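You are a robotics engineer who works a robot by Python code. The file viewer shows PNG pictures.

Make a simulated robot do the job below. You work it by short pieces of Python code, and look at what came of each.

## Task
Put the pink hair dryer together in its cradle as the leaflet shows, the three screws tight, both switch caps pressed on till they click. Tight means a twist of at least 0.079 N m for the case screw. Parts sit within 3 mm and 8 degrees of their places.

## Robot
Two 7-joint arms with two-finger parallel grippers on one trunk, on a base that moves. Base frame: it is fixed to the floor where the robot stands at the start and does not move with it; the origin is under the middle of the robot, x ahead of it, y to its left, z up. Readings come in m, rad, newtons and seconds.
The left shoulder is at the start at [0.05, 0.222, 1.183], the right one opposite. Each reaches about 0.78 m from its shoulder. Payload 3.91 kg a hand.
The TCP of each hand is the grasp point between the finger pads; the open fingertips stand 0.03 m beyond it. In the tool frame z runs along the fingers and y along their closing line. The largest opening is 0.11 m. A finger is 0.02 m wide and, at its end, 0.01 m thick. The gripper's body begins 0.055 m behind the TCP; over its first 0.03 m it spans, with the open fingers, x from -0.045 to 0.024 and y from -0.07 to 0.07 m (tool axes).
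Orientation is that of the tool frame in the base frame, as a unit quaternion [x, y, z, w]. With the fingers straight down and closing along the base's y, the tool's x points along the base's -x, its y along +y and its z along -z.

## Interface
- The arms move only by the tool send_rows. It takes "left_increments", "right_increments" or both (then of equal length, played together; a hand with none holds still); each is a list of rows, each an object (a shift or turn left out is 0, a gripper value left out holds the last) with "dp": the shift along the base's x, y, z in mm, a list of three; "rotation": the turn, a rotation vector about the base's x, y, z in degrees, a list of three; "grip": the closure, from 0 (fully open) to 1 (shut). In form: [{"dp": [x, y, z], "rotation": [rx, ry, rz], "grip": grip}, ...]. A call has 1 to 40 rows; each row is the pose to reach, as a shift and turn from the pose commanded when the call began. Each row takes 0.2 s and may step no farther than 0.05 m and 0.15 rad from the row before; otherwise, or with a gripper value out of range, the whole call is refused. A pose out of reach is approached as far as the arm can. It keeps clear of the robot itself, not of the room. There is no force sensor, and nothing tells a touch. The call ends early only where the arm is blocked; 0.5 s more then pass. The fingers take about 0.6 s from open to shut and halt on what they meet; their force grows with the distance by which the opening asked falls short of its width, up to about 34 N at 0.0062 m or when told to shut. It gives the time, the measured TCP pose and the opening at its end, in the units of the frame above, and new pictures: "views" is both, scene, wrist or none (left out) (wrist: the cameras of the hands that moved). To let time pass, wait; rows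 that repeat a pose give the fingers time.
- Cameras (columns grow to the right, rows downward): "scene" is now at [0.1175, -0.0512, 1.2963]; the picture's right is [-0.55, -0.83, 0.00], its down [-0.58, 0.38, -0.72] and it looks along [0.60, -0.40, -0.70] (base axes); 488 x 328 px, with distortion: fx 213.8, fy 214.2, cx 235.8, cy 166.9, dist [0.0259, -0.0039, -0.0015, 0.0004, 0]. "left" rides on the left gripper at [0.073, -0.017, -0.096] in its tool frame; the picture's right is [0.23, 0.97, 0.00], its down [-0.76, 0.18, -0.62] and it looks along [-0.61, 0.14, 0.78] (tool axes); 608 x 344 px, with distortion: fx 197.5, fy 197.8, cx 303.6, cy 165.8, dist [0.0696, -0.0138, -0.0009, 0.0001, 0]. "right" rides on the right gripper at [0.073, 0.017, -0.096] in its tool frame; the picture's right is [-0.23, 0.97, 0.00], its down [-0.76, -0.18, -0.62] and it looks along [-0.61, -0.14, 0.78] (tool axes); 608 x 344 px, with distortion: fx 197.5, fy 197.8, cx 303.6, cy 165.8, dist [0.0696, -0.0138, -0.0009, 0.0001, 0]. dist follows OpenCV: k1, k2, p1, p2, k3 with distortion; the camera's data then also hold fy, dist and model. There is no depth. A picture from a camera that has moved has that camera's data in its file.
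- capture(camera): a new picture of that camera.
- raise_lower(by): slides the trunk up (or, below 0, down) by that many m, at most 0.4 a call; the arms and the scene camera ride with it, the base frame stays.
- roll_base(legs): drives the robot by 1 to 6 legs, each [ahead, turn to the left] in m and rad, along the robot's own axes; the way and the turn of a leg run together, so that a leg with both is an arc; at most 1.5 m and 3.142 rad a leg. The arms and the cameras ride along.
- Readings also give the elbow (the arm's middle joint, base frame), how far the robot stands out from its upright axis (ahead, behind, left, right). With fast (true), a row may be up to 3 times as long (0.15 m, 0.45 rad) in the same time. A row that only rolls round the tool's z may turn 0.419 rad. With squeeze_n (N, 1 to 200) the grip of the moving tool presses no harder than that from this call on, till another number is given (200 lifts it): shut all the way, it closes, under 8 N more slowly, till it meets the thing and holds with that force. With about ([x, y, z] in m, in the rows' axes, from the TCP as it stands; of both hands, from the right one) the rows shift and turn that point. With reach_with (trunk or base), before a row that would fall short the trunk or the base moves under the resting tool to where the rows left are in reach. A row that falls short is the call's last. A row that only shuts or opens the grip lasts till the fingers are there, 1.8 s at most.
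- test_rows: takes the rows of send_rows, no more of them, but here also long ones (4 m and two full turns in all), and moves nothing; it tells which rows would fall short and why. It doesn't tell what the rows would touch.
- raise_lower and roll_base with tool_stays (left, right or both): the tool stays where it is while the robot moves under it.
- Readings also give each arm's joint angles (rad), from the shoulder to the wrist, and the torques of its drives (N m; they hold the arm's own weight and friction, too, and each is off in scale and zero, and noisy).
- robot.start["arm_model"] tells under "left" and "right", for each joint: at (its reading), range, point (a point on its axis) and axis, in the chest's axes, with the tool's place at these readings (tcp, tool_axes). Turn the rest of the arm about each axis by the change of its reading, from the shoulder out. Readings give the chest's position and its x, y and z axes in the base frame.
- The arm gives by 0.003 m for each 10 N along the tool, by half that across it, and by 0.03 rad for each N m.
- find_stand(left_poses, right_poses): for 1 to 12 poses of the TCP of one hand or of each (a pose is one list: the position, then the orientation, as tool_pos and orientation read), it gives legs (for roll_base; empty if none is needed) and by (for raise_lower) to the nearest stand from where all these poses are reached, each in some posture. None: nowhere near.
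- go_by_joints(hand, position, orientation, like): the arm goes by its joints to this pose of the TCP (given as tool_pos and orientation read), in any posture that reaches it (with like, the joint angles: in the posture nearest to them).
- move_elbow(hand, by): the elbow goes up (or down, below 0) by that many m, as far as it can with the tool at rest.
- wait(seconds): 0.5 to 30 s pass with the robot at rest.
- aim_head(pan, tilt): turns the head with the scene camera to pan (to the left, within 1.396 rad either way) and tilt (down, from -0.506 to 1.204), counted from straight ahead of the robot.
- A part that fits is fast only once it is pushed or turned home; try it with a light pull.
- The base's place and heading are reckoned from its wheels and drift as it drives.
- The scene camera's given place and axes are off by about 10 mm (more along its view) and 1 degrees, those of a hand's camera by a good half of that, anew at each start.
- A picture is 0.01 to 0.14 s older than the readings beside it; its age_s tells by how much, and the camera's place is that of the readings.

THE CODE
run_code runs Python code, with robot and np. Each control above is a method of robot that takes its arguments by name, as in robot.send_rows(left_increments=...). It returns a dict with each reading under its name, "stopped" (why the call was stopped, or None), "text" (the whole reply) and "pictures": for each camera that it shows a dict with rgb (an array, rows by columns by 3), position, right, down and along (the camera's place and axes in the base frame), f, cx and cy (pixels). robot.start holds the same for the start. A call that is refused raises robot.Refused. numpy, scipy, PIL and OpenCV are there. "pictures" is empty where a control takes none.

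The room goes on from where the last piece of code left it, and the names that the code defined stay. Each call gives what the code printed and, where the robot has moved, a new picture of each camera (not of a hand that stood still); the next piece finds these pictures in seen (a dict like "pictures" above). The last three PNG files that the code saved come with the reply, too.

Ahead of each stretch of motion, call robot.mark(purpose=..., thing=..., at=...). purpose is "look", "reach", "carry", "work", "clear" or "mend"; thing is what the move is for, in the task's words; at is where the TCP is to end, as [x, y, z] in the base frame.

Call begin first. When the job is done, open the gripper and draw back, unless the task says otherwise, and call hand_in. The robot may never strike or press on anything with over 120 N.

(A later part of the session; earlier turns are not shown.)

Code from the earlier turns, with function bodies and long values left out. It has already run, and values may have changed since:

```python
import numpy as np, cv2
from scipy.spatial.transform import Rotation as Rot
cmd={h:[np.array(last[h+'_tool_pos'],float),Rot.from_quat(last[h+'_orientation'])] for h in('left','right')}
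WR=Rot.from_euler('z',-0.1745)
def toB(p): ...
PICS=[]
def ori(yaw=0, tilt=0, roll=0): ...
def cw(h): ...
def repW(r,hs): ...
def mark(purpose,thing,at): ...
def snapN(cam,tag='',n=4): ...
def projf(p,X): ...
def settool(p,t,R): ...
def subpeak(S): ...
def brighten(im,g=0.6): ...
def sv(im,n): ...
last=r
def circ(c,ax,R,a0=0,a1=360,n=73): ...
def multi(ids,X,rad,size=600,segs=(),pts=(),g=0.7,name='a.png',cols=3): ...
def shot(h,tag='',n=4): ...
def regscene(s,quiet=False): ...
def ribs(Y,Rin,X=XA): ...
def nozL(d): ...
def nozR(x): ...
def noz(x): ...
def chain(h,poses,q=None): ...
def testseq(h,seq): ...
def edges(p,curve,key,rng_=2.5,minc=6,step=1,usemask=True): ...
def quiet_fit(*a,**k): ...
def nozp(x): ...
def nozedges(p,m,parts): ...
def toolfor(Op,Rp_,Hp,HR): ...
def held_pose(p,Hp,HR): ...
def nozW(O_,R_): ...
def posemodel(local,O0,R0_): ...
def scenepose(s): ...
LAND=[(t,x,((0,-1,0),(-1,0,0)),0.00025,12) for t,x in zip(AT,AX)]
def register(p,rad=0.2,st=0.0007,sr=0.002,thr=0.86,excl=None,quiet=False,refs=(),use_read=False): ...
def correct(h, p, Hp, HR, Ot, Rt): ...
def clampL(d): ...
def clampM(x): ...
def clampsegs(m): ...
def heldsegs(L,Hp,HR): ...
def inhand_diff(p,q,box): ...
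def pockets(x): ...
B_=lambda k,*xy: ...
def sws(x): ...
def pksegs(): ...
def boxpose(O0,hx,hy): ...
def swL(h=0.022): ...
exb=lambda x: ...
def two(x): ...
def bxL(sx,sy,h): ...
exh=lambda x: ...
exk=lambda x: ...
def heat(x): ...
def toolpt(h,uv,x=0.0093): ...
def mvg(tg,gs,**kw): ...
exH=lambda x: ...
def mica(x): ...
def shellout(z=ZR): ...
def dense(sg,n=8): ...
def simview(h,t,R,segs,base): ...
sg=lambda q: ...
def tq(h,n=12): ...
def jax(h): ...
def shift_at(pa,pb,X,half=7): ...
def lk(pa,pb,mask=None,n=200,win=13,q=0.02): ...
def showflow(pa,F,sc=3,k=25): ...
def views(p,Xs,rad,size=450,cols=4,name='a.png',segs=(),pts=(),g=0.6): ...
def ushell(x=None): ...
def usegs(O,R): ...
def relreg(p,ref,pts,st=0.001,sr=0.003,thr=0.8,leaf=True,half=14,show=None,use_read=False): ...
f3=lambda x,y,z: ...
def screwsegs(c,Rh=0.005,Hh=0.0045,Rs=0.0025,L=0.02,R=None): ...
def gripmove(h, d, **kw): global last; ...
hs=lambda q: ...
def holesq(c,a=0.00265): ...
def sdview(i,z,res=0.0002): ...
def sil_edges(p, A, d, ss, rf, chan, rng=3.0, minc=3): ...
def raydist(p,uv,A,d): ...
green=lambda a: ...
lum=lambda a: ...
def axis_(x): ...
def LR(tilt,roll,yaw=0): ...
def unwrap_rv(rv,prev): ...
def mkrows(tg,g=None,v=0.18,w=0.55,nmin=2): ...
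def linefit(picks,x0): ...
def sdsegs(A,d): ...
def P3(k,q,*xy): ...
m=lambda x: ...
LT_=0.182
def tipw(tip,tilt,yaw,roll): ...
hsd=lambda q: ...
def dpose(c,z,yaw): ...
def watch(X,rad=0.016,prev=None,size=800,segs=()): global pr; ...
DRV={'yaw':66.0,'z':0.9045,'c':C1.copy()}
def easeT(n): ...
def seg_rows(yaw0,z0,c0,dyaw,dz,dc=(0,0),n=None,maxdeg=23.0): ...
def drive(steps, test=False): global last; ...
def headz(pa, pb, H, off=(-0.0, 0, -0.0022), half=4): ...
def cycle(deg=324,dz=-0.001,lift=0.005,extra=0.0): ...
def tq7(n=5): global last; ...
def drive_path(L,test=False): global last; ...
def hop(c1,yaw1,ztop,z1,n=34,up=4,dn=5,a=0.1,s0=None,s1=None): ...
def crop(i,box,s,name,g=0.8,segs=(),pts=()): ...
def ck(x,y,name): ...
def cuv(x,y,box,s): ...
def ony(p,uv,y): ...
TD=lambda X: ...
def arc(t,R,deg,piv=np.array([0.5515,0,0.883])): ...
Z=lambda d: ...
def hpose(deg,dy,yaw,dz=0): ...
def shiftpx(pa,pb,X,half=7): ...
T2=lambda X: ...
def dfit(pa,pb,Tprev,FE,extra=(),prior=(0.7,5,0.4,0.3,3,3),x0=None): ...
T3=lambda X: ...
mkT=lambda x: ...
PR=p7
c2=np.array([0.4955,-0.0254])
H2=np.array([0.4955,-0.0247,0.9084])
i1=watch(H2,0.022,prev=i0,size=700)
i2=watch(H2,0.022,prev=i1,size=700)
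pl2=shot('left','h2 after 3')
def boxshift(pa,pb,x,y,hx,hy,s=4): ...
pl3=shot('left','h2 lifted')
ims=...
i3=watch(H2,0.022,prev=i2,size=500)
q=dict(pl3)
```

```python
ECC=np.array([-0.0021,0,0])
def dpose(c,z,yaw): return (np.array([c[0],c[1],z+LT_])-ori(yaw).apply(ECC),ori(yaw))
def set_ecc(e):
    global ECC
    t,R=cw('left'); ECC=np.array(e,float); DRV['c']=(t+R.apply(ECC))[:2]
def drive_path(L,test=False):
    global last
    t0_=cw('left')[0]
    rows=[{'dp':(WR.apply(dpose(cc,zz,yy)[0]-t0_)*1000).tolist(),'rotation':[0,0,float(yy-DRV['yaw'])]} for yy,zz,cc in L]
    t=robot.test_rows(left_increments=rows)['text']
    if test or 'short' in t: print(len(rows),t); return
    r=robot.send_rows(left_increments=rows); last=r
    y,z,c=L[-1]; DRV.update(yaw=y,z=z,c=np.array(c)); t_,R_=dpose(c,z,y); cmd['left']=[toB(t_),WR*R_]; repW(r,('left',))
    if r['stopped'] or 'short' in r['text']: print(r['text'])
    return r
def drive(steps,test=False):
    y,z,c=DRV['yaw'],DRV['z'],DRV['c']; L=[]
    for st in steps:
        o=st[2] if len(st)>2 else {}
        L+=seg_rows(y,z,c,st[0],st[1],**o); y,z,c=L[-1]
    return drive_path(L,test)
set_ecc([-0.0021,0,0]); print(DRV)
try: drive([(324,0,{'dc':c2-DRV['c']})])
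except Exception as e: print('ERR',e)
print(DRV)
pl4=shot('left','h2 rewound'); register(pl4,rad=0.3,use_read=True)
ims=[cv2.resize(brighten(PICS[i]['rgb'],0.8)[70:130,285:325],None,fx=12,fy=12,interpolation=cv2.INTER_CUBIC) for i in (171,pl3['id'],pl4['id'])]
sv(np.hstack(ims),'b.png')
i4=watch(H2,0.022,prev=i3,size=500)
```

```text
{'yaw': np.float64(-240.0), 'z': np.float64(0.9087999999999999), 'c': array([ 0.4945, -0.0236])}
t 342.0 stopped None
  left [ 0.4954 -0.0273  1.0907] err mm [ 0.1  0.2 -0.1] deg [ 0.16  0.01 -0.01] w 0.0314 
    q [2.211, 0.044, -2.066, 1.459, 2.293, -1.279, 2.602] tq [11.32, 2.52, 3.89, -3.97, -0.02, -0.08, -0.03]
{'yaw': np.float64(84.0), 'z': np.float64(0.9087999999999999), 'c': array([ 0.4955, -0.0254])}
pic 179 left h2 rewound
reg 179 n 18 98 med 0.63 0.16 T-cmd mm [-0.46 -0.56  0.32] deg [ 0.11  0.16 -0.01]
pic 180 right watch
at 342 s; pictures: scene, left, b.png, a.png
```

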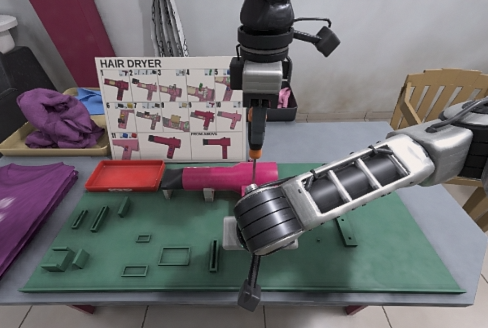

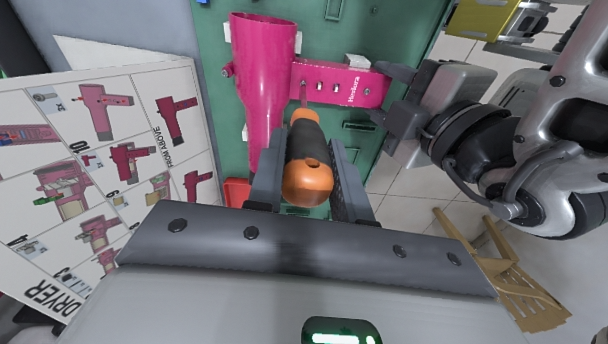

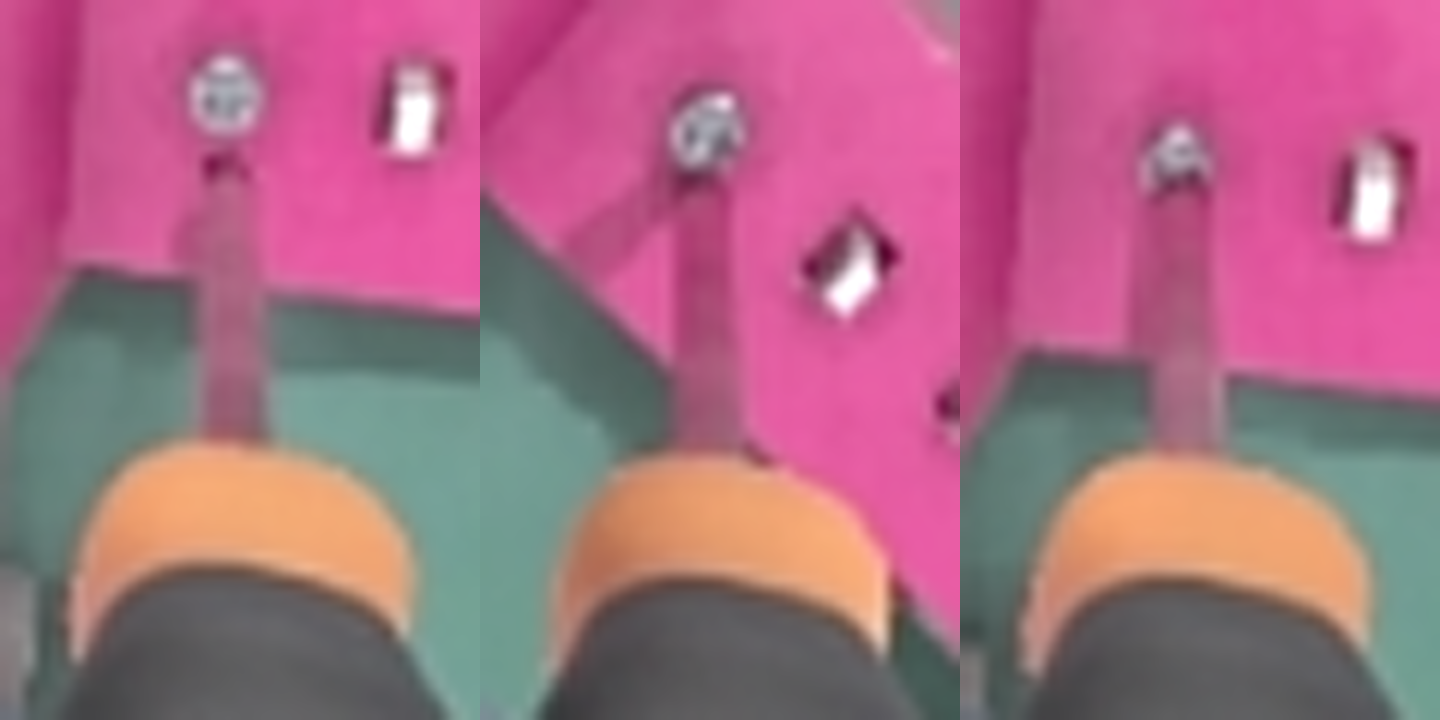

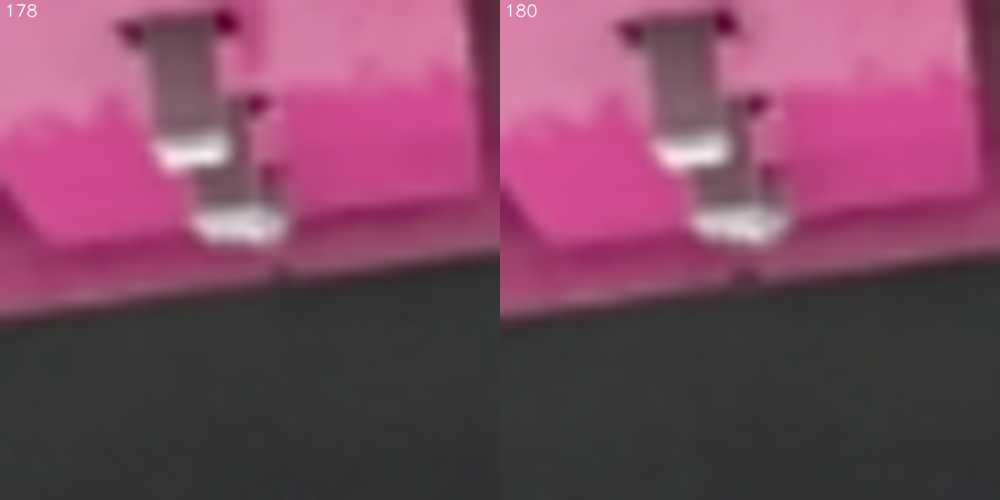

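```python
def inhand(ref):
    p=shot('left','check'); print(' in hand',boxshift(ref,p,305,118,11,6),boxshift(ref,p,306,176,26,26)); return p
drive([(0,-0.007,{'n':5}),(-324,-0.0009)])
pl5=inhand(pl4)
i5=watch(H2,0.022,prev=i4,size=600)
```

```text
t 346.4 stopped None
  left [ 0.4968 -0.027   1.0831] err mm [0.3 0.3 0.2] deg [0.51 0.27 0.11] w 0.0314 
    q [1.773, 0.138, -1.52, 1.457, 1.763, -1.679, -2.855] tq [11.42, 0.26, 5.76, -1.15, 0.18, 0.07, 0.04]
pic 181 left check
 in hand (array([-0.06, -0.  ], dtype=float32), 0.96) (array([ 0.23, -0.6 ], dtype=float32), 0.92)
pic 182 right watch
at 346 s; pictures: scene, left, a.png
```

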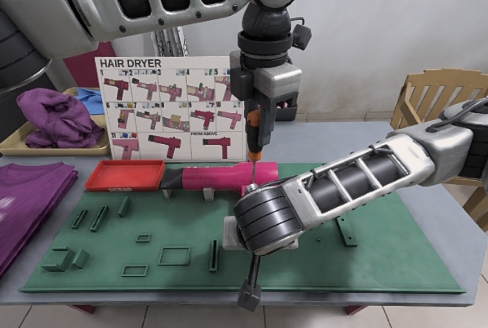

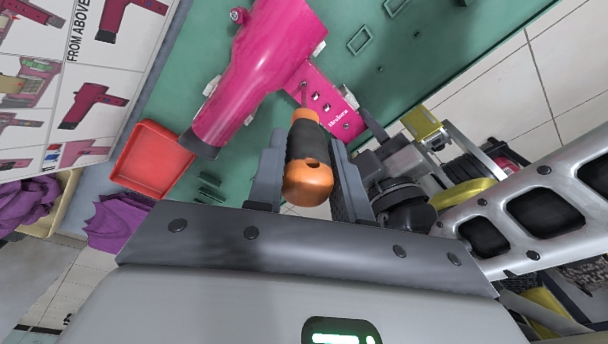

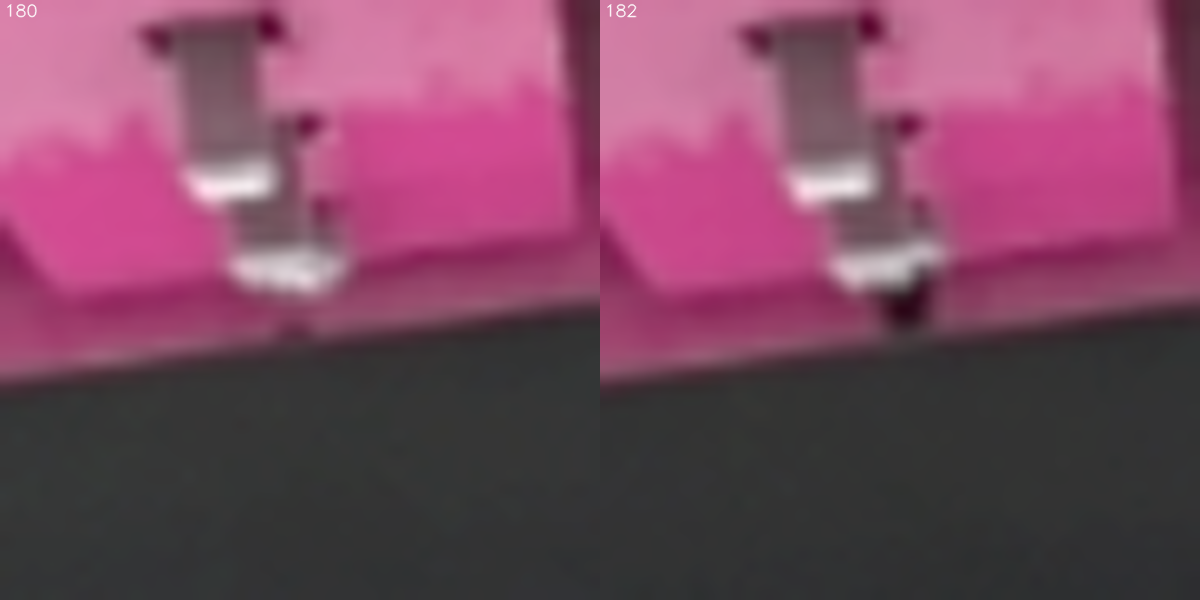

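```python
u=projf(PR,H2)[0]; print(u,projf(PR,H2+[0,0,-0.001])[0]-u,projf(PR,H2+[0,0.001,0])[0]-u)
x,y=np.round(u).astype(int)
ims=[cv2.resize(PICS[i]['rgb'][y-14:y+5,x-6:x+8],None,fx=22,fy=22,interpolation=cv2.INTER_CUBIC) for i in (172,174,175,180,182)]
sv(np.hstack(ims),'a.png')
for i in (170,172,174,175,178,182):
    g=PICS[i]['rgb'][y-9:y+3,x+2:x+5,1].astype(float).mean(1); print(i,np.round(g))
register(pl5,rad=0.3,use_read=True)
```

```text
[325.7828 229.2994] [-0.1261 -0.9231] [ 0.8922 -0.1144]
170 [ 39.  30.  33.  37.  42.  49.  45.  55.  95. 102.  97.  47.]
172 [39. 30. 31. 37. 43. 49. 44. 56. 95. 92. 51. 35.]
174 [39. 31. 32. 37. 39. 41. 41. 68. 71. 43. 41. 36.]
175 [44. 31. 33. 42. 48. 66. 73. 44. 33. 34. 40. 36.]
178 [44. 33. 37. 45. 50. 66. 82. 71. 50. 45. 40. 30.]
182 [47. 43. 45. 50. 68. 89. 47. 27. 29. 34. 39. 35.]
reg 181 n 19 52 med 0.49 0.14 T-cmd mm [ 0.24 -0.81  0.9 ] deg [0.46 0.19 0.11]
at 346 s; pictures: a.png
```

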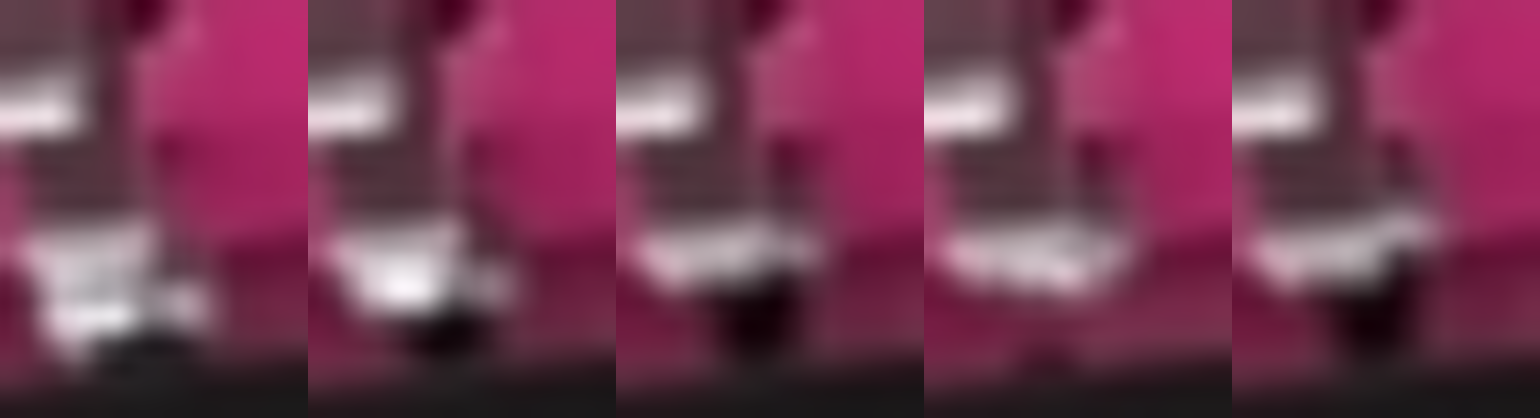

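```python
def cyc(back,fwd,lift=0.007,extra=0.0):
    drive([(0,lift,{'n':3}),(back,0)])
    if last['stopped']: return
    drive([(0,-lift+extra,{'n':5}),(-fwd,-fwd/360*0.001)])
cyc(324,324,extra=-0.0004)
print(tq7(2)); pl6=inhand(pl4)
i6=watch(H2,0.022,prev=i5,size=600)
```

```text
t 350.6 stopped None
  left [ 0.4939 -0.0271  1.0908] err mm [-1.4  0.4  0.9] deg [ 0.41 -0.23 -0.1 ] w 0.0314 
    q [2.213, 0.042, -2.072, 1.464, 2.29, -1.272, 2.602] tq [10.63, 2.31, 4.09, -4.32, 0.07, -0.11, 0.09]
t 355.0 stopped None
  left [ 0.4966 -0.0275  1.0813] err mm [ 0.1 -0.3 -0.3] deg [0.35 0.21 0.04] w 0.0314 
    q [1.756, 0.14, -1.51, 1.461, 1.745, -1.684, -2.852] tq [11.38, 0.17, 5.33, -1.51, -0.09, -0.11, 0.01]
tq7 [0.01 0.06] mean 0.035 others [11.65  0.56  5.14 -1.36 -0.05 -0.09]
0.034999999999999996
pic 183 left check
 in hand (array([-0.04, -0.  ], dtype=float32), 0.96) (array([ 0.23, -0.6 ], dtype=float32), 0.91)
pic 184 right watch
at 355 s; pictures: scene, a.png
```

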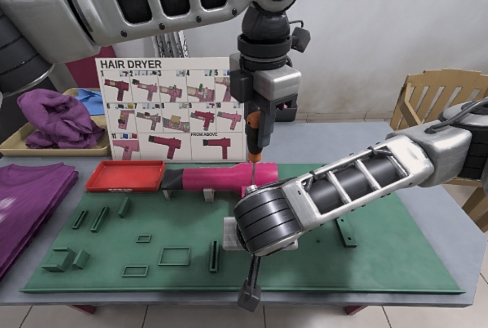

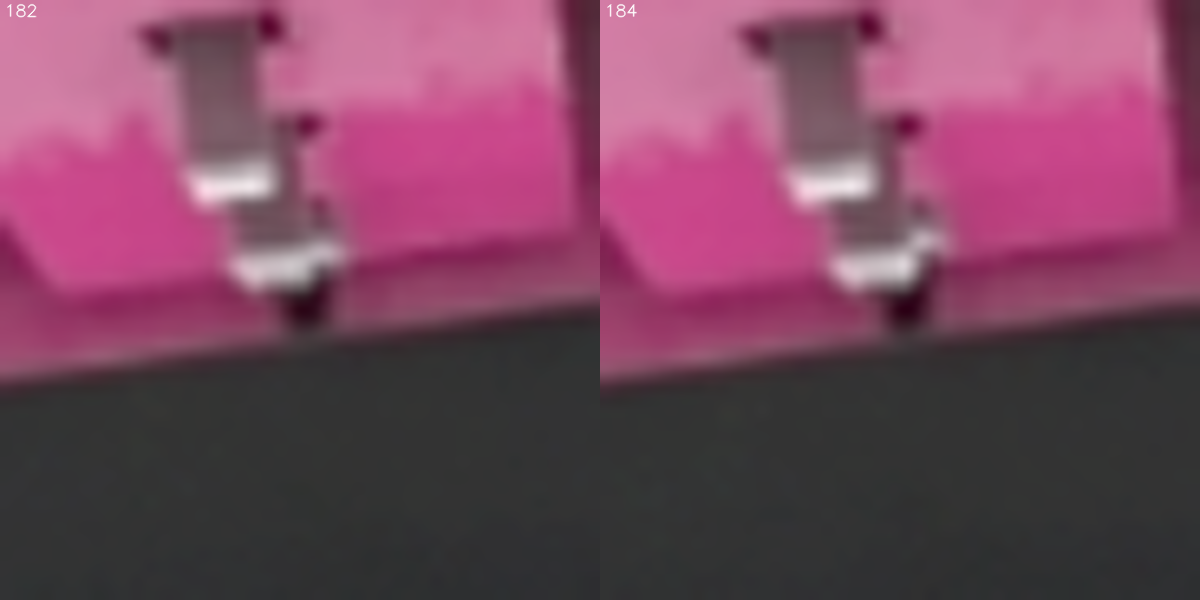

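```python
cyc(324,90)
tot=1710; log=[]
def tighten(tot,step=15,maxn=8,thr=-0.13):
    global last
    for k in range(maxn):
        t=last['left_joint torques'][6]
        if t<-0.07:
            t=tq7(4)
            if t<thr: break
        drive([(-step,-step/360*0.001,{'n':2})]); tot+=step; print('total',tot)
        if last['stopped']: break
    return tot
tot=tighten(tot); print(tot)
```

```text
t 359.5 stopped None
  left [ 0.4946 -0.0266  1.0893] err mm [-0.6  0.9  0.7] deg [0.49 0.02 0.06] w 0.0314 
    q [2.227, 0.033, -2.096, 1.464, 2.32, -1.258, 2.588] tq [10.67, 2.77, 4.14, -4.41, -0.01, -0.14, 0.0]
t 362.0 stopped None
  left [ 0.495  -0.024   1.0816] err mm [1.6 1.2 0.2] deg [ 0.12 -0.11  0.13] w 0.0314 
    q [2.049, 0.119, -1.874, 1.485, 2.072, -1.398, 1.141] tq [10.14, 1.52, 4.15, -3.39, -0.19, 0.0, -0.08]
tq7 [-0.08 -0.05 -0.03 -0.03] mean -0.048 others [10.4   1.27  4.01 -3.03 -0.23  0.08]
t 364.3 stopped None
  left [ 0.4923 -0.0245  1.0813] err mm [-1.2  0.2 -0. ] deg [ 0.08 -0.35  0.51] w 0.0314 
    q [2.018, 0.131, -1.834, 1.494, 2.028, -1.424, 0.908] tq [10.9, 0.57, 4.28, -2.72, -0.3, 0.31, -0.13]
total 1725
tq7 [-0.13 -0.16 -0.16 -0.14] mean -0.148 others [10.57  0.86  4.36 -2.75 -0.24  0.3 ]
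1725
at 366 s; pictures: scene, left
```

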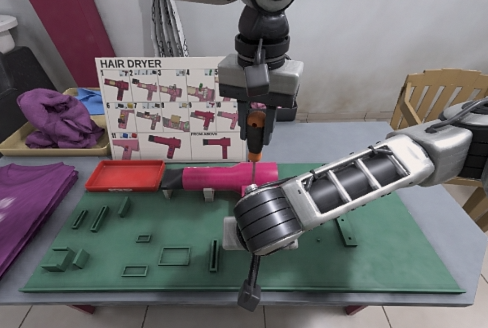

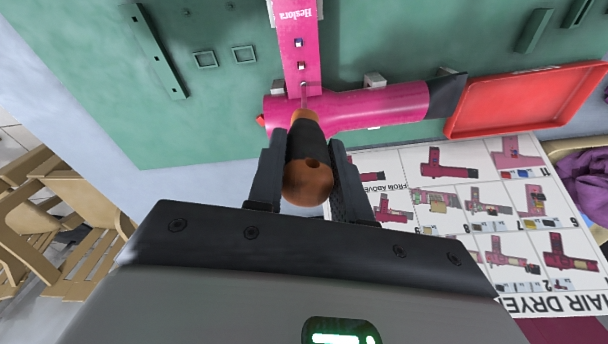

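```python
drive([(-7,0,{'n':2})]); t=tq7(4)
pl7=inhand(pl4); i7=watch(H2,0.022,prev=i6,size=600)
```

```text
t 366.5 stopped None
  left [ 0.4927 -0.0246  1.0813] err mm [-1.  -0.2 -0. ] deg [ 0.21 -0.15  0.29] w 0.0314 
    q [2.021, 0.129, -1.834, 1.489, 2.033, -1.428, 0.782] tq [10.24, 0.61, 4.51, -3.07, -0.29, 0.21, -0.26]
tq7 [-0.26 -0.21 -0.23 -0.21] mean -0.227 others [10.42  0.74  4.43 -2.86 -0.26  0.28]
pic 185 left check
Traceback (most recent call last):
  File "code207", line 2, in <module>
    pl7=inhand(pl4); i7=watch(H2,0.022,prev=i6,size=600)
  File "code203", line 2, in inhand
    p=shot('left','check'); print(' in hand',boxshift(ref,p,305,118,11,6),boxshift(ref,p,306,176,26,26)); return p
                                                                          ~~~~~~~~^^^^^^^^^^^^^^^^^^^^^
  File "code200", line 7, in boxshift
    k,mx=subpeak(cv2.matchTemplate(B,A,cv2.TM_CCOEFF_NORMED)); return np.round((np.array(k)-4*s)/4,2),round(mx,2)
                                                                                ~~~~~~~~~~~^~~~
TypeError: unsupported operand type(s) for -: 'NoneType' and 'int'
at 368 s; pictures: scene, left
```

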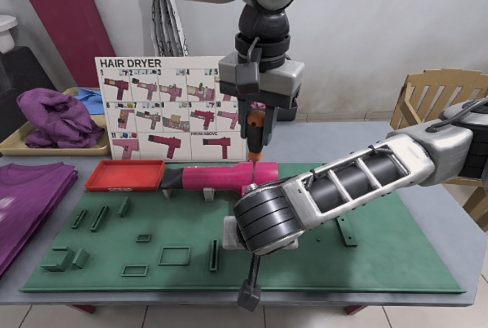

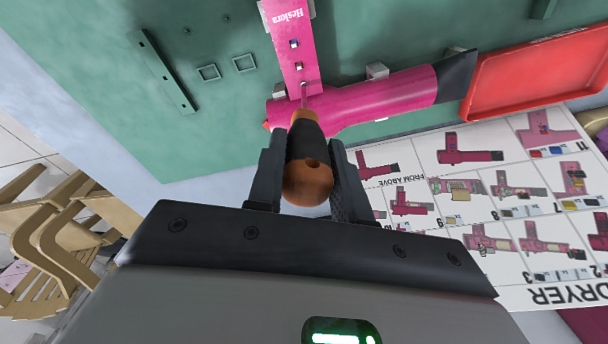

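```python
pa_=shot('left','h2 tight'); register(pa_,rad=0.3,use_read=True)
ia=watch(H2,0.022,size=400)
mark('clear','second case screw',[*c2,0.91+LT_])
drive([(0.5,0,{'n':2}),(0,0.008,{'n':5})])
ib=watch(H2,0.022,prev=ia,size=600)
pl8=shot('left','out of h2'); register(pl8,rad=0.3,use_read=True); print(boxshift(pl4,pl8,305,118,11,6))
register(PICS[183],rad=0.3,use_read=True)
HL=np.array([0.5988,-0.0246,0.9084])
multi([171,173,176,177,179,181,183],HL,0.012,400,segs=[circ(HL,[0,0,1],0.0042),circ(HL-[0,0,0.0042],[0,0,1],0.005),circ(HL-[0,0,0.009],[0,0,1],0.007)],name='b.png',cols=4)
```

```text
pic 186 left h2 tight
reg 186 n 17 52 med 0.72 0.11 T-cmd mm [-0.89  0.06  0.84] deg [ 0.33 -0.16  0.2 ]
pic 187 right watch
t 369.7 stopped None
  left [ 0.4944 -0.0239  1.0891] err mm [ 0.7  0.5 -0.2] deg [-0.39 -0.29  0.16] w 0.0314 
    q [2.026, 0.136, -1.822, 1.487, 2.039, -1.435, 0.784] tq [11.89, 1.59, 4.82, -2.96, 0.14, -0.15, 0.07]
pic 188 right watch
pic 189 left out of h2
reg 189 n 19 57 med 0.51 0.13 T-cmd mm [ 0.3   0.68 -0.24] deg [-0.34 -0.2   0.16]
(array([0.59, 0.18], dtype=float32), 0.91)
reg 183 n 18 52 med 0.45 0.10 T-cmd mm [ 0.07 -0.5   1.45] deg [0.32 0.16 0.28]
at 370 s; pictures: scene, left, a.png, b.png
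```

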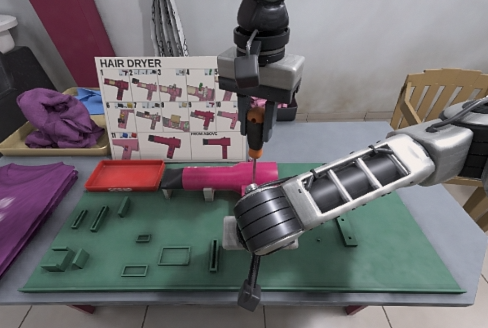

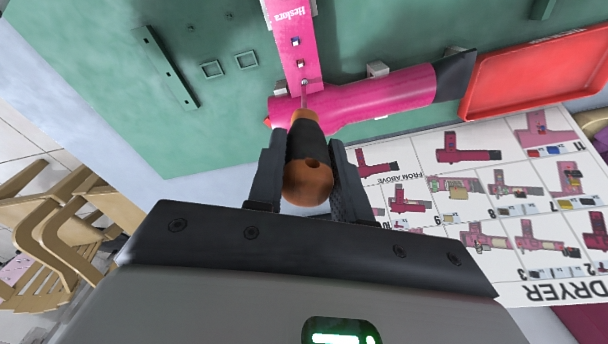

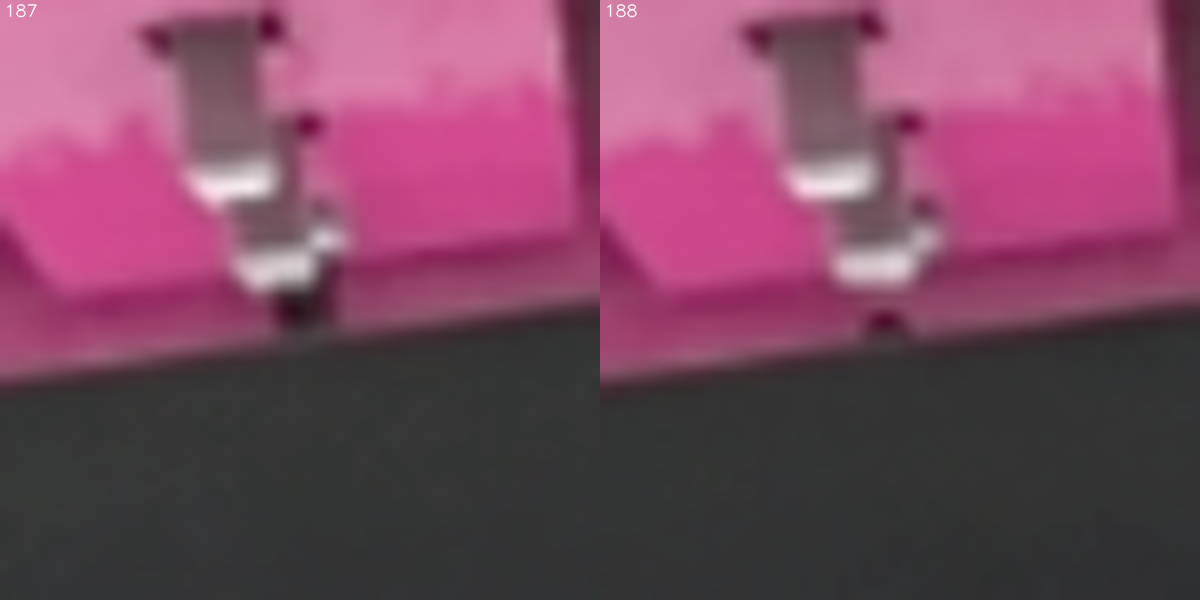

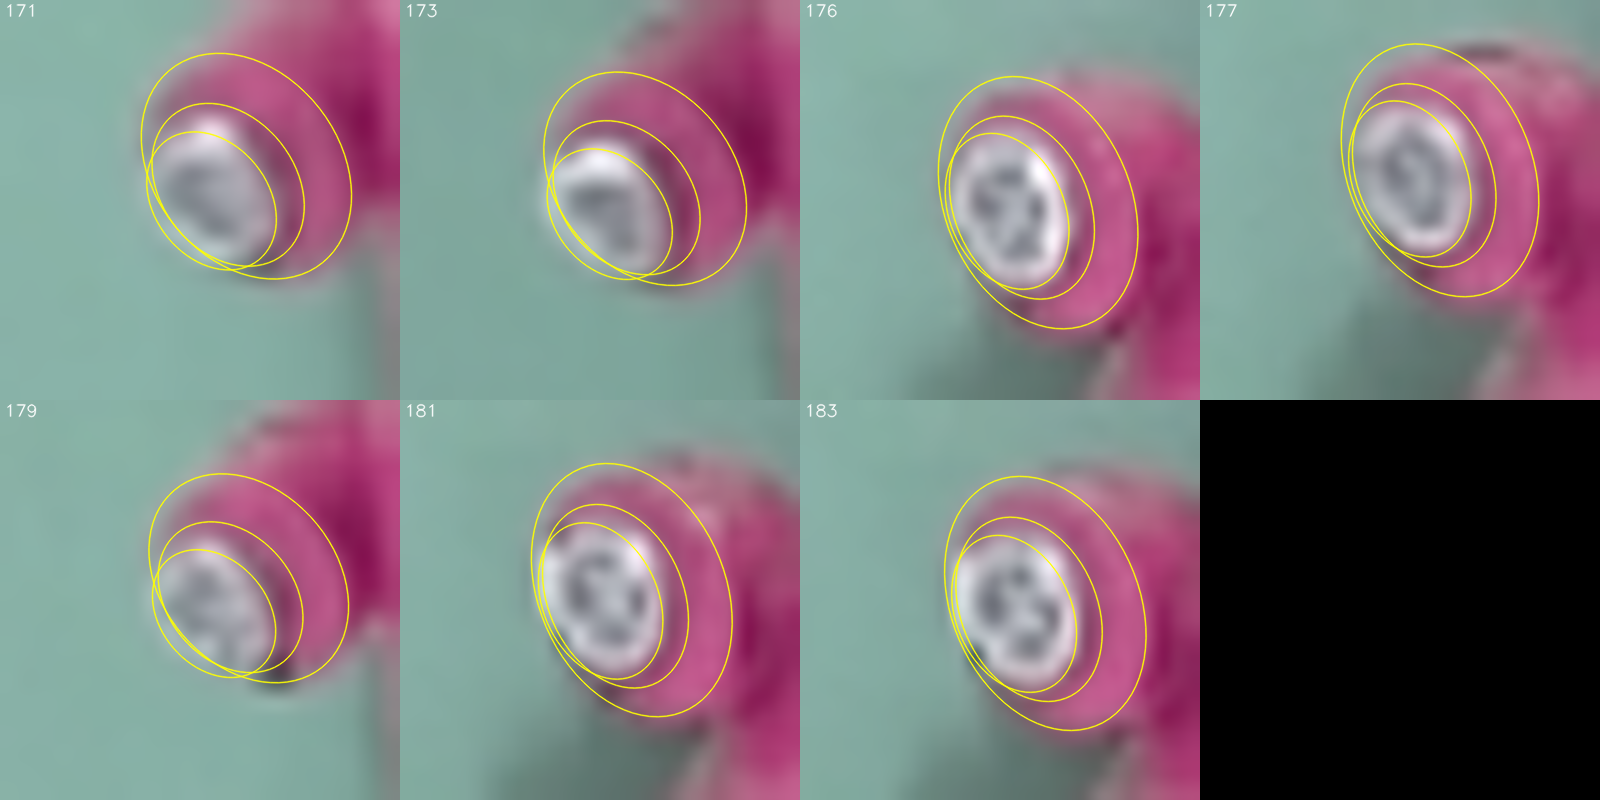

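```python
Lf=np.array([x for tr_,x,uv_,res,hf in LAND if res>0.0003]); print(Lf.min(0),Lf.max(0)); A=np.c_[Lf[:,1],Lf[:,2],np.ones(len(Lf))]; print(np.linalg.lstsq(A,Lf[:,0],rcond=None)[0])
c3=np.array([0.5988,-0.0252])
L=hop(c3,105,0.940,0.9135,n=21,up=5,dn=6,s0=2,s1=17)
for l in L: print(round(l[0],1),round(l[1],4),np.round(l[2],4))
drive_path(L,test=True)
drive_path(L+seg_rows(105,0.9135,c3,-324,-0.009),test=True)
ims=[cv2.resize(brighten(PICS[i]['rgb'],0.6)[70:130,285:325],None,fx=12,fy=12,interpolation=cv2.INTER_CUBIC) for i in (179,186,189)]
sv(np.hstack(ims),'b.png')
```

```text
[ 0.6745 -0.0037  0.8338] [0.8026 0.3885 1.0561]
[0.0022 0.577  0.1931]
max deg/row 7.7485380116959135
-27.5 0.9107 [ 0.4955 -0.0254]
-27.5 0.9188 [ 0.4955 -0.0254]
-25.5 0.9285 [ 0.4968 -0.0254]
-19.4 0.9366 [ 0.5005 -0.0254]
-11.6 0.94 [ 0.5062 -0.0254]
-3.9 0.94 [ 0.5136 -0.0254]
3.9 0.94 [ 0.5223 -0.0253]
11.6 0.94 [ 0.5319 -0.0253]
19.4 0.94 [ 0.542  -0.0253]
27.1 0.94 [ 0.5523 -0.0253]
34.9 0.94 [ 0.5624 -0.0253]
42.6 0.94 [ 0.572  -0.0253]
50.4 0.94 [ 0.5807 -0.0252]
58.1 0.94 [ 0.5881 -0.0252]
65.9 0.94 [ 0.5938 -0.0252]
73.6 0.938 [ 0.5975 -0.0252]
81.4 0.9331 [ 0.5988 -0.0252]
89.1 0.9268 [ 0.5988 -0.0252]
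96.9 0.9204 [ 0.5988 -0.0252]
103.0 0.9155 [ 0.5988 -0.0252]
105.0 0.9135 [ 0.5988 -0.0252]
21 every row is in reach
36 every row is in reach
at 370 s; pictures: scene, b.png
```

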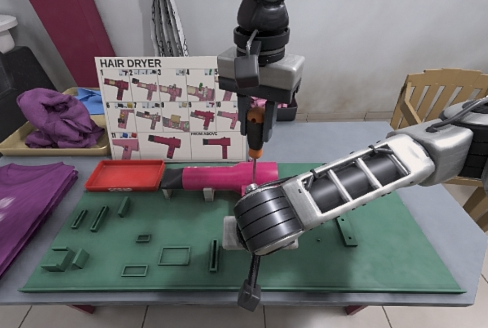

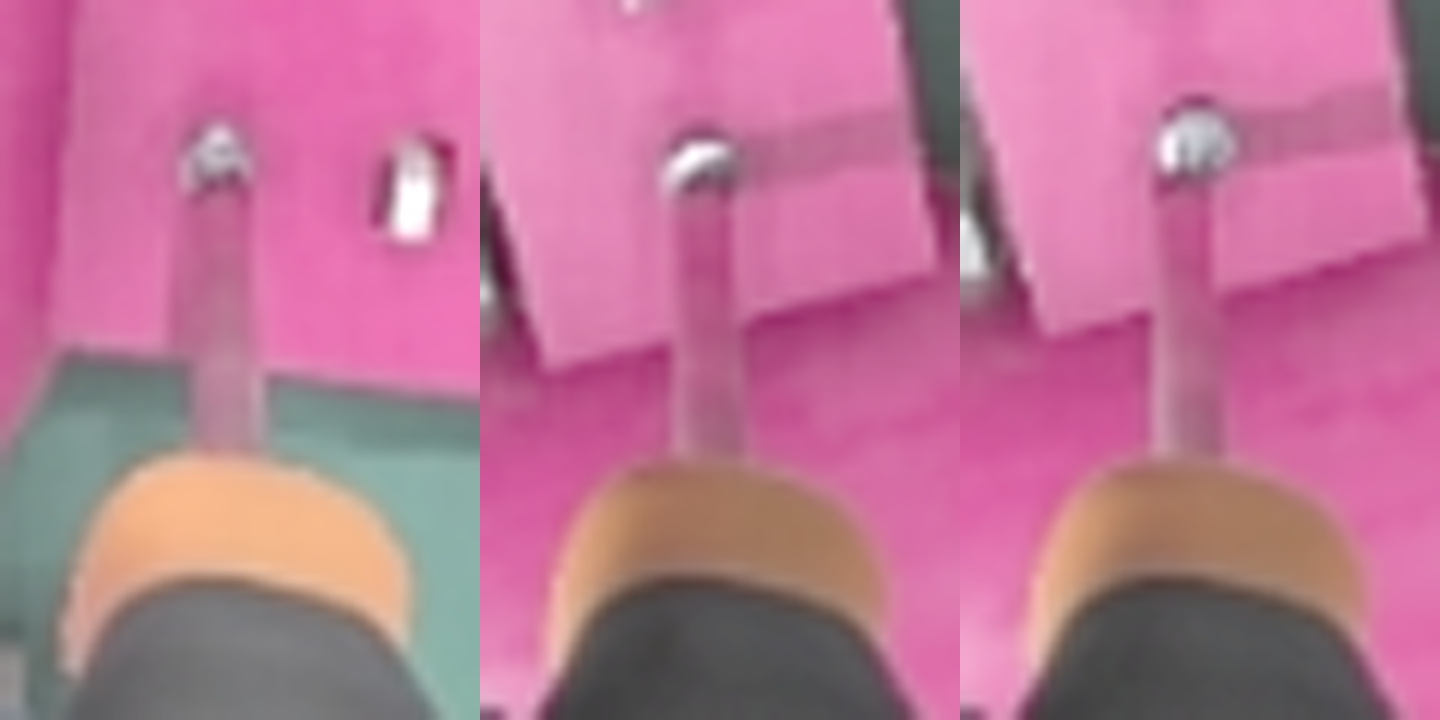

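```python
mark('reach','third case screw (in the lug)',[*c3,0.9045+LT_])
drive_path(L)
def tipcheck(H,name='b.png'):
    p=shot('left','tip'); register(p,rad=0.3,use_read=True); t,R=p['T']; tip=t+R.apply(ECC+[0,0,LT_-0.0005])
    print('tip',np.round(tip*1e3,1),'head',np.round(np.array(H)*1e3,1),boxshift(pl4,p,305,118,11,6))
    multi([p['id']],H,0.012,600,segs=[circ(H,[0,0,1],0.0042),[tip,tip-R.apply([0,0,0.03])]],name=name); return p
pl9=tipcheck(HL)
```

```text
t 374.2 stopped None
  left [ 0.599  -0.0279  1.0954] err mm [-0.3 -0.7 -0.1] deg [0.44 0.26 0.1 ] w 0.0314 
    q [2.014, -0.134, -2.11, 0.82, 2.295, -1.494, 2.628] tq [13.22, 2.41, 2.74, -3.88, 0.07, -0.03, 0.06]
pic 190 left tip
reg 190 n 11 118 med 0.31 0.14 T-cmd mm [-0.17 -0.96 -0.23] deg [0.44 0.18 0.08]
tip [598.1 -24.8 913.8] head [598.8 -24.6 908.4] (array([-0.02, -0.03], dtype=float32), 0.98)
at 374 s; pictures: scene, left, b.png
```

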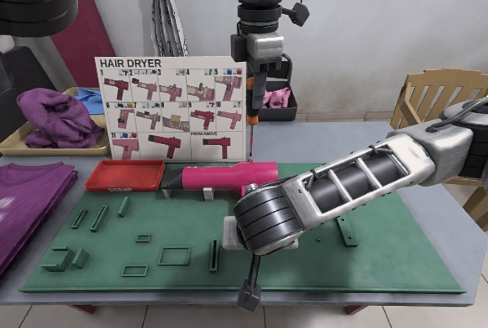

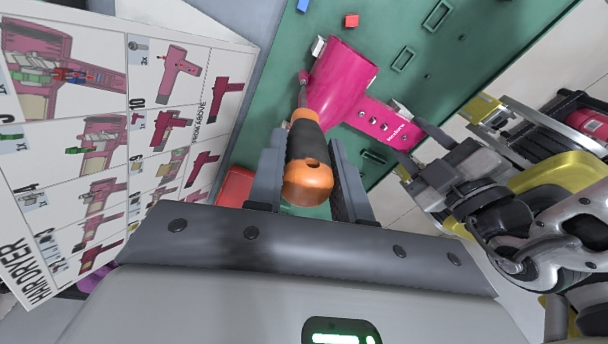

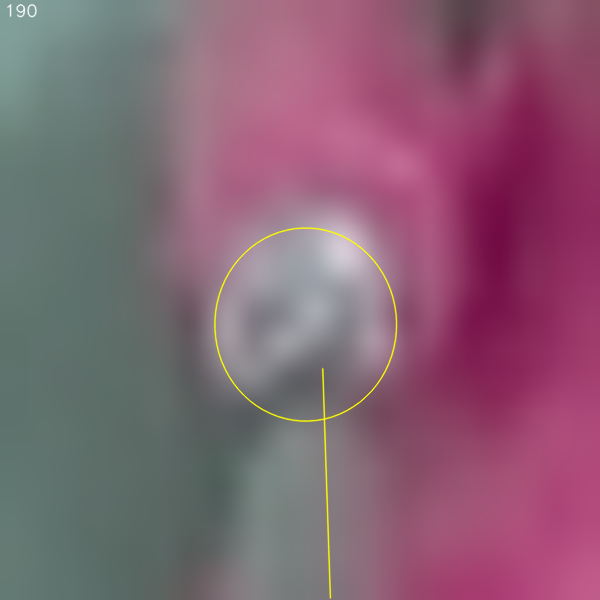

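```python
drive([(0,-0.009,{'n':6})])
pl10=tipcheck(HL); ic=watch(H2,0.05,prev=ib,size=500)
```

```text
t 375.7 stopped None
  left [ 0.5993 -0.0254  1.0872] err mm [-0.   1.8  0.7] deg [ 0.22  0.13 -0.06] w 0.0314 
    q [2.009, -0.133, -2.135, 0.838, 2.307, -1.463, 2.627] tq [11.66, 1.5, 2.52, -3.91, -0.05, -0.25, 0.0]
pic 191 left tip
reg 191 n 13 118 med 0.64 0.16 T-cmd mm [ 0.04 -0.03  1.53] deg [ 0.23  0.16 -0.09]
tip [598.3 -24.5 906.5] head [598.8 -24.6 908.4] (array([-0.03, -0.02], dtype=float32), 0.98)
pic 192 right watch
at 376 s; pictures: scene, left, b.png, a.png
```

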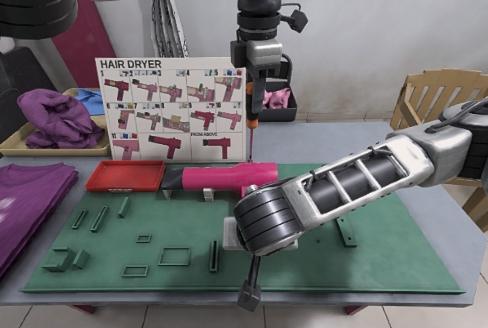

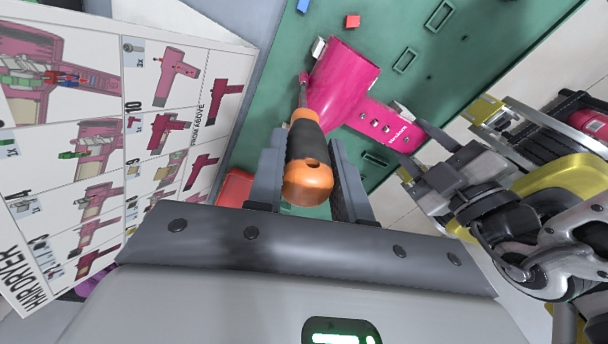

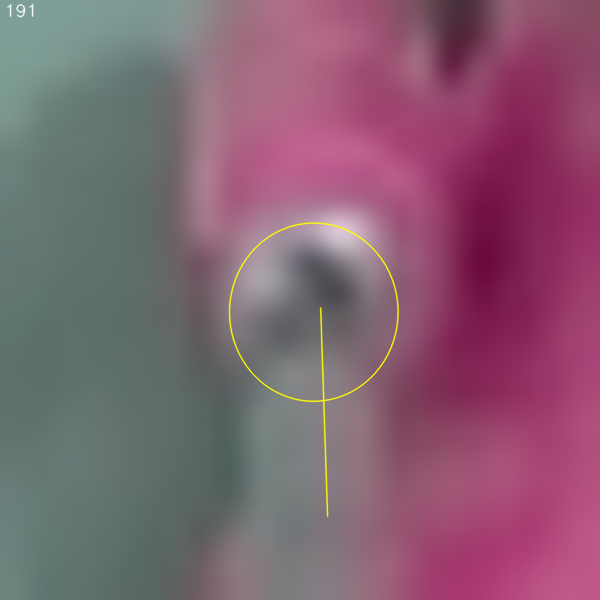

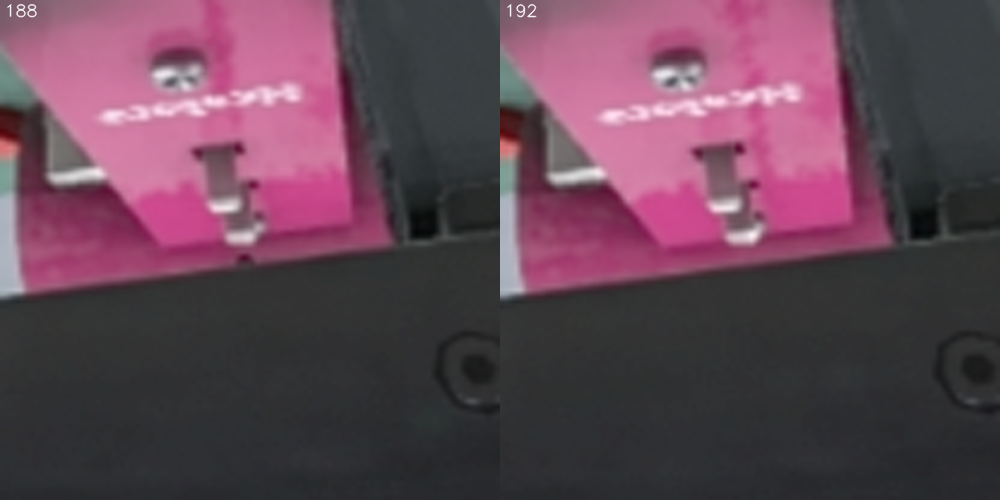

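```python
s0_=snapN('scene','lug 0')
mark('work','third case screw: drive it in',[*c3,0.9+LT_])
drive([(-324,-0.0009)])
pl11=tipcheck(HL-[0,0,0.0009]); s1_=snapN('scene','lug 1')
sv(np.hstack([cv2.resize(brighten(s['rgb'],0.8)[145:175,238:262],None,fx=20,fy=20,interpolation=cv2.INTER_CUBIC) for s in (s0_,s1_)]),'a.png')
```

```text
pic 193 scene lug 0
t 379.8 stopped None
  left [ 0.5992 -0.0271  1.0852] err mm [-1.2 -0.6 -0.4] deg [ 0.33 -0.09  0.33] w 0.0314 
    q [1.803, -0.058, -1.653, 0.853, 1.803, -1.656, -2.909] tq [13.07, 0.46, 4.44, -1.04, 0.93, -0.11, -0.03]
pic 194 left tip
reg 194 n 14 87 med 0.63 0.12 T-cmd mm [-0.87 -0.94  0.67] deg [ 0.31 -0.16  0.35]
tip [598.4 -25.2 904.8] head [598.8 -24.6 907.5] (array([-0.32, -0.04], dtype=float32), 0.94)
pic 195 scene lug 1
at 380 s; pictures: scene, left, b.png, a.png
```

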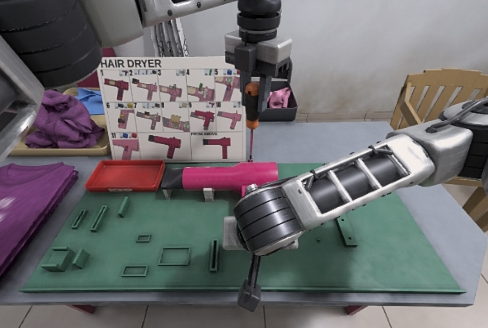

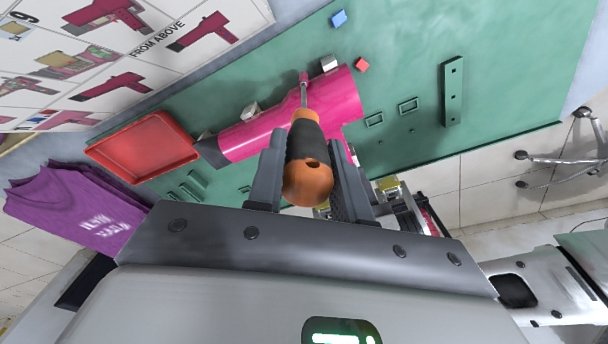

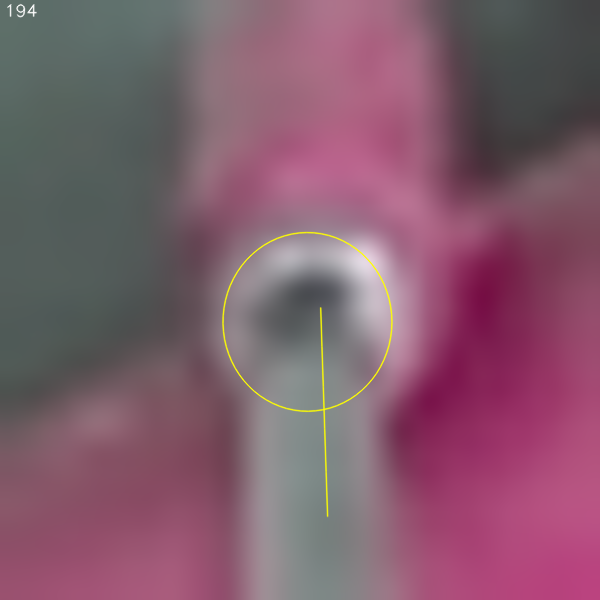

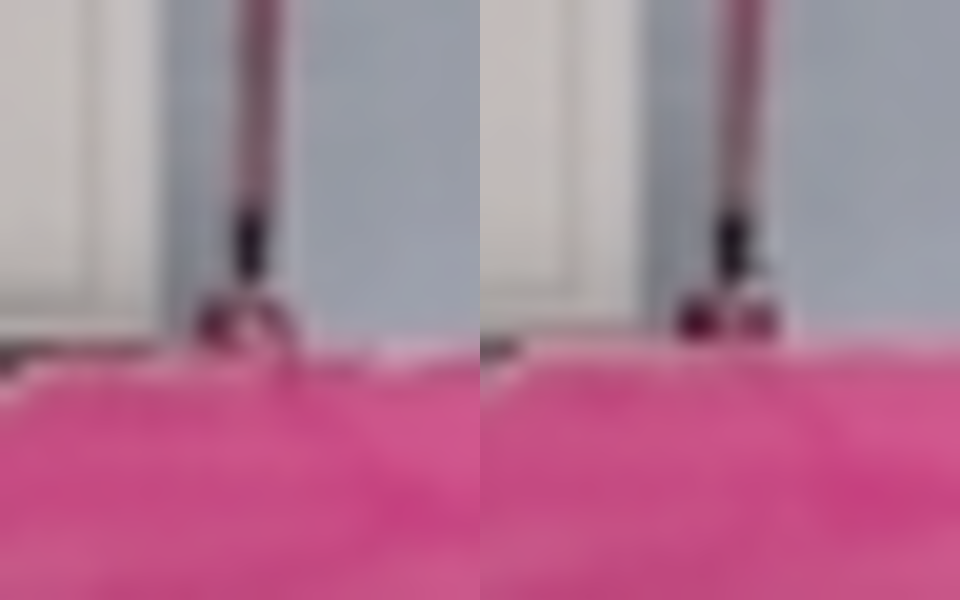

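```python
for k in range(2):
    cyc(324,324,extra=-0.0004 if k==0 else 0)
    if last['stopped'] or last['left_joint torques'][6]<-0.12: break
    pl12=tipcheck(HL-[0,0,0.0009*(k+2)])
print(DRV)
```

```text
t 383.9 stopped None
  left [ 0.5973 -0.0289  1.0919] err mm [-2.  -1.7 -0.7] deg [0.47 0.11 0.27] w 0.0314 
    q [2.016, -0.134, -2.126, 0.841, 2.306, -1.473, 2.639] tq [13.81, 2.17, 2.71, -4.7, -0.04, -0.08, 0.04]
t 388.4 stopped None
  left [ 0.5994 -0.0263  1.0846] err mm [-1.1  0.2  0.3] deg [ 0.39  0.14 -0.14] w 0.0314 
    q [1.784, -0.061, -1.627, 0.841, 1.773, -1.667, -2.92] tq [12.66, 0.17, 4.1, -1.12, 0.44, -0.38, 0.03]
pic 196 left tip
reg 196 n 11 86 med 0.47 0.10 T-cmd mm [-0.26 -1.16  1.13] deg [ 0.39  0.06 -0.08]
tip [598.4 -25.1 903.9] head [598.8 -24.6 906.6] (array([-0.31, -0.04], dtype=float32), 0.94)
t 392.4 stopped None
  left [ 0.5969 -0.029   1.0929] err mm [-2.4 -1.8  1.6] deg [0.25 0.39 0.1 ] w 0.0314 
    q [2.023, -0.131, -2.131, 0.843, 2.316, -1.471, 2.632] tq [12.93, 1.74, 3.02, -4.61, -0.03, -0.18, -0.01]
t 397.0 stopped None
  left [ 0.5999 -0.0266  1.0844] err mm [-0.5 -0.1  1. ] deg [ 0.33 -0.09 -0.03] w 0.0314 
    q [1.791, -0.056, -1.644, 0.857, 1.787, -1.655, -2.911] tq [13.28, -0.05, 3.81, -1.16, 0.71, -0.39, -0.02]
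pic 197 left tip
reg 197 n 14 87 med 0.51 0.10 T-cmd mm [-0.81 -0.96  1.31] deg [ 0.32 -0.1   0.01]
tip [598.3 -25.1 903.2] head [598.8 -24.6 905.7] (array([-0.33, -0.05], dtype=float32), 0.94)
{'yaw': np.float64(-219.0), 'z': np.float64(0.9014), 'c': array([ 0.5988, -0.0252])}
at 397 s; pictures: scene, b.png
```

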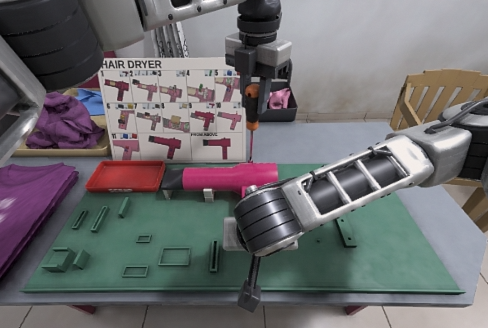

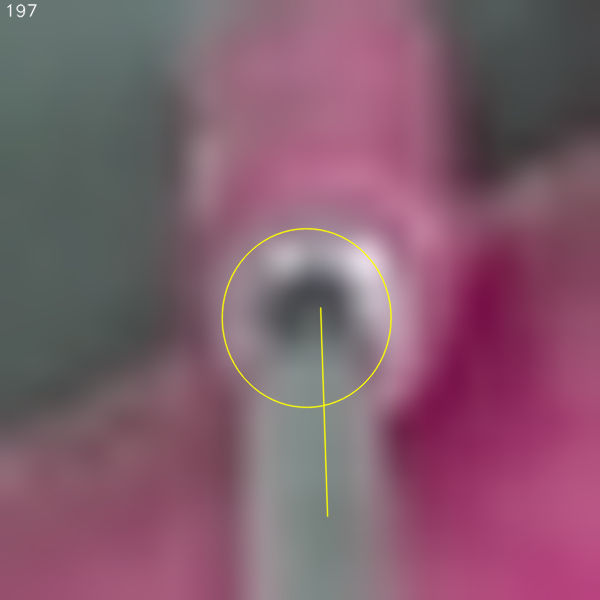

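```python
for k in range(2):
    cyc(324,324 if k==0 else 300)
    pl12=tipcheck(HL-[0,0,0.0009*(k+4)])
    if last['stopped'] or last['left_joint torques'][6]<-0.12: break
print(DRV)
```

```text
t 401.1 stopped None
  left [ 0.5977 -0.0279  1.0896] err mm [-1.6 -0.7 -0.8] deg [ 0.28  0.23 -0.06] w 0.0314 
    q [2.018, -0.133, -2.129, 0.84, 2.309, -1.471, 2.632] tq [12.71, 2.73, 3.2, -4.06, -0.02, -0.08, -0.01]
t 405.4 stopped None
  left [ 0.5989 -0.0279  1.0836] err mm [-1.5 -1.4  1.1] deg [ 0.47 -0.   -0.18] w 0.0314 
    q [1.803, -0.063, -1.663, 0.845, 1.808, -1.653, -2.92] tq [11.56, -0.26, 3.32, -1.45, 0.52, -0.26, 0.04]
pic 198 left tip
reg 198 n 12 87 med 0.67 0.11 T-cmd mm [-0.76 -1.79  1.37] deg [ 0.49 -0.09 -0.06]
tip [598.3 -25.4 902.4] head [598.8 -24.6 904.8] (array([-0.34, -0.06], dtype=float32), 0.94)
t 409.5 stopped None
  left [ 0.5984 -0.0264  1.0891] err mm [-1.   0.8 -0.4] deg [0.22 0.13 0.1 ] w 0.0314 
    q [2.005, -0.122, -2.103, 0.846, 2.279, -1.473, 2.644] tq [13.08, 1.76, 3.03, -4.19, -0.03, -0.07, -0.05]
t 413.7 stopped None
  left [ 0.5995 -0.0253  1.0822] err mm [-1.3  0.4  0.5] deg [ 0.23 -0.01  0.18] w 0.0314 
    q [1.799, -0.054, -1.662, 0.857, 1.806, -1.646, -2.492] tq [13.25, 0.29, 4.3, -0.73, 0.71, -0.16, -0.01]
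pic 199 left tip
reg 199 n 12 13 med 0.69 0.09 T-cmd mm [-0.16 -1.13  0.82] deg [ 0.38 -0.02  0.24]
tip [598.7 -25.1 901. ] head [598.8 -24.6 903.9] (array([-0.36,  0.04], dtype=float32), 0.94)
{'yaw': np.float64(-195.0), 'z': np.float64(0.8996666666666666), 'c': array([ 0.5988, -0.0252])}
at 414 s; pictures: scene, left, b.png
```

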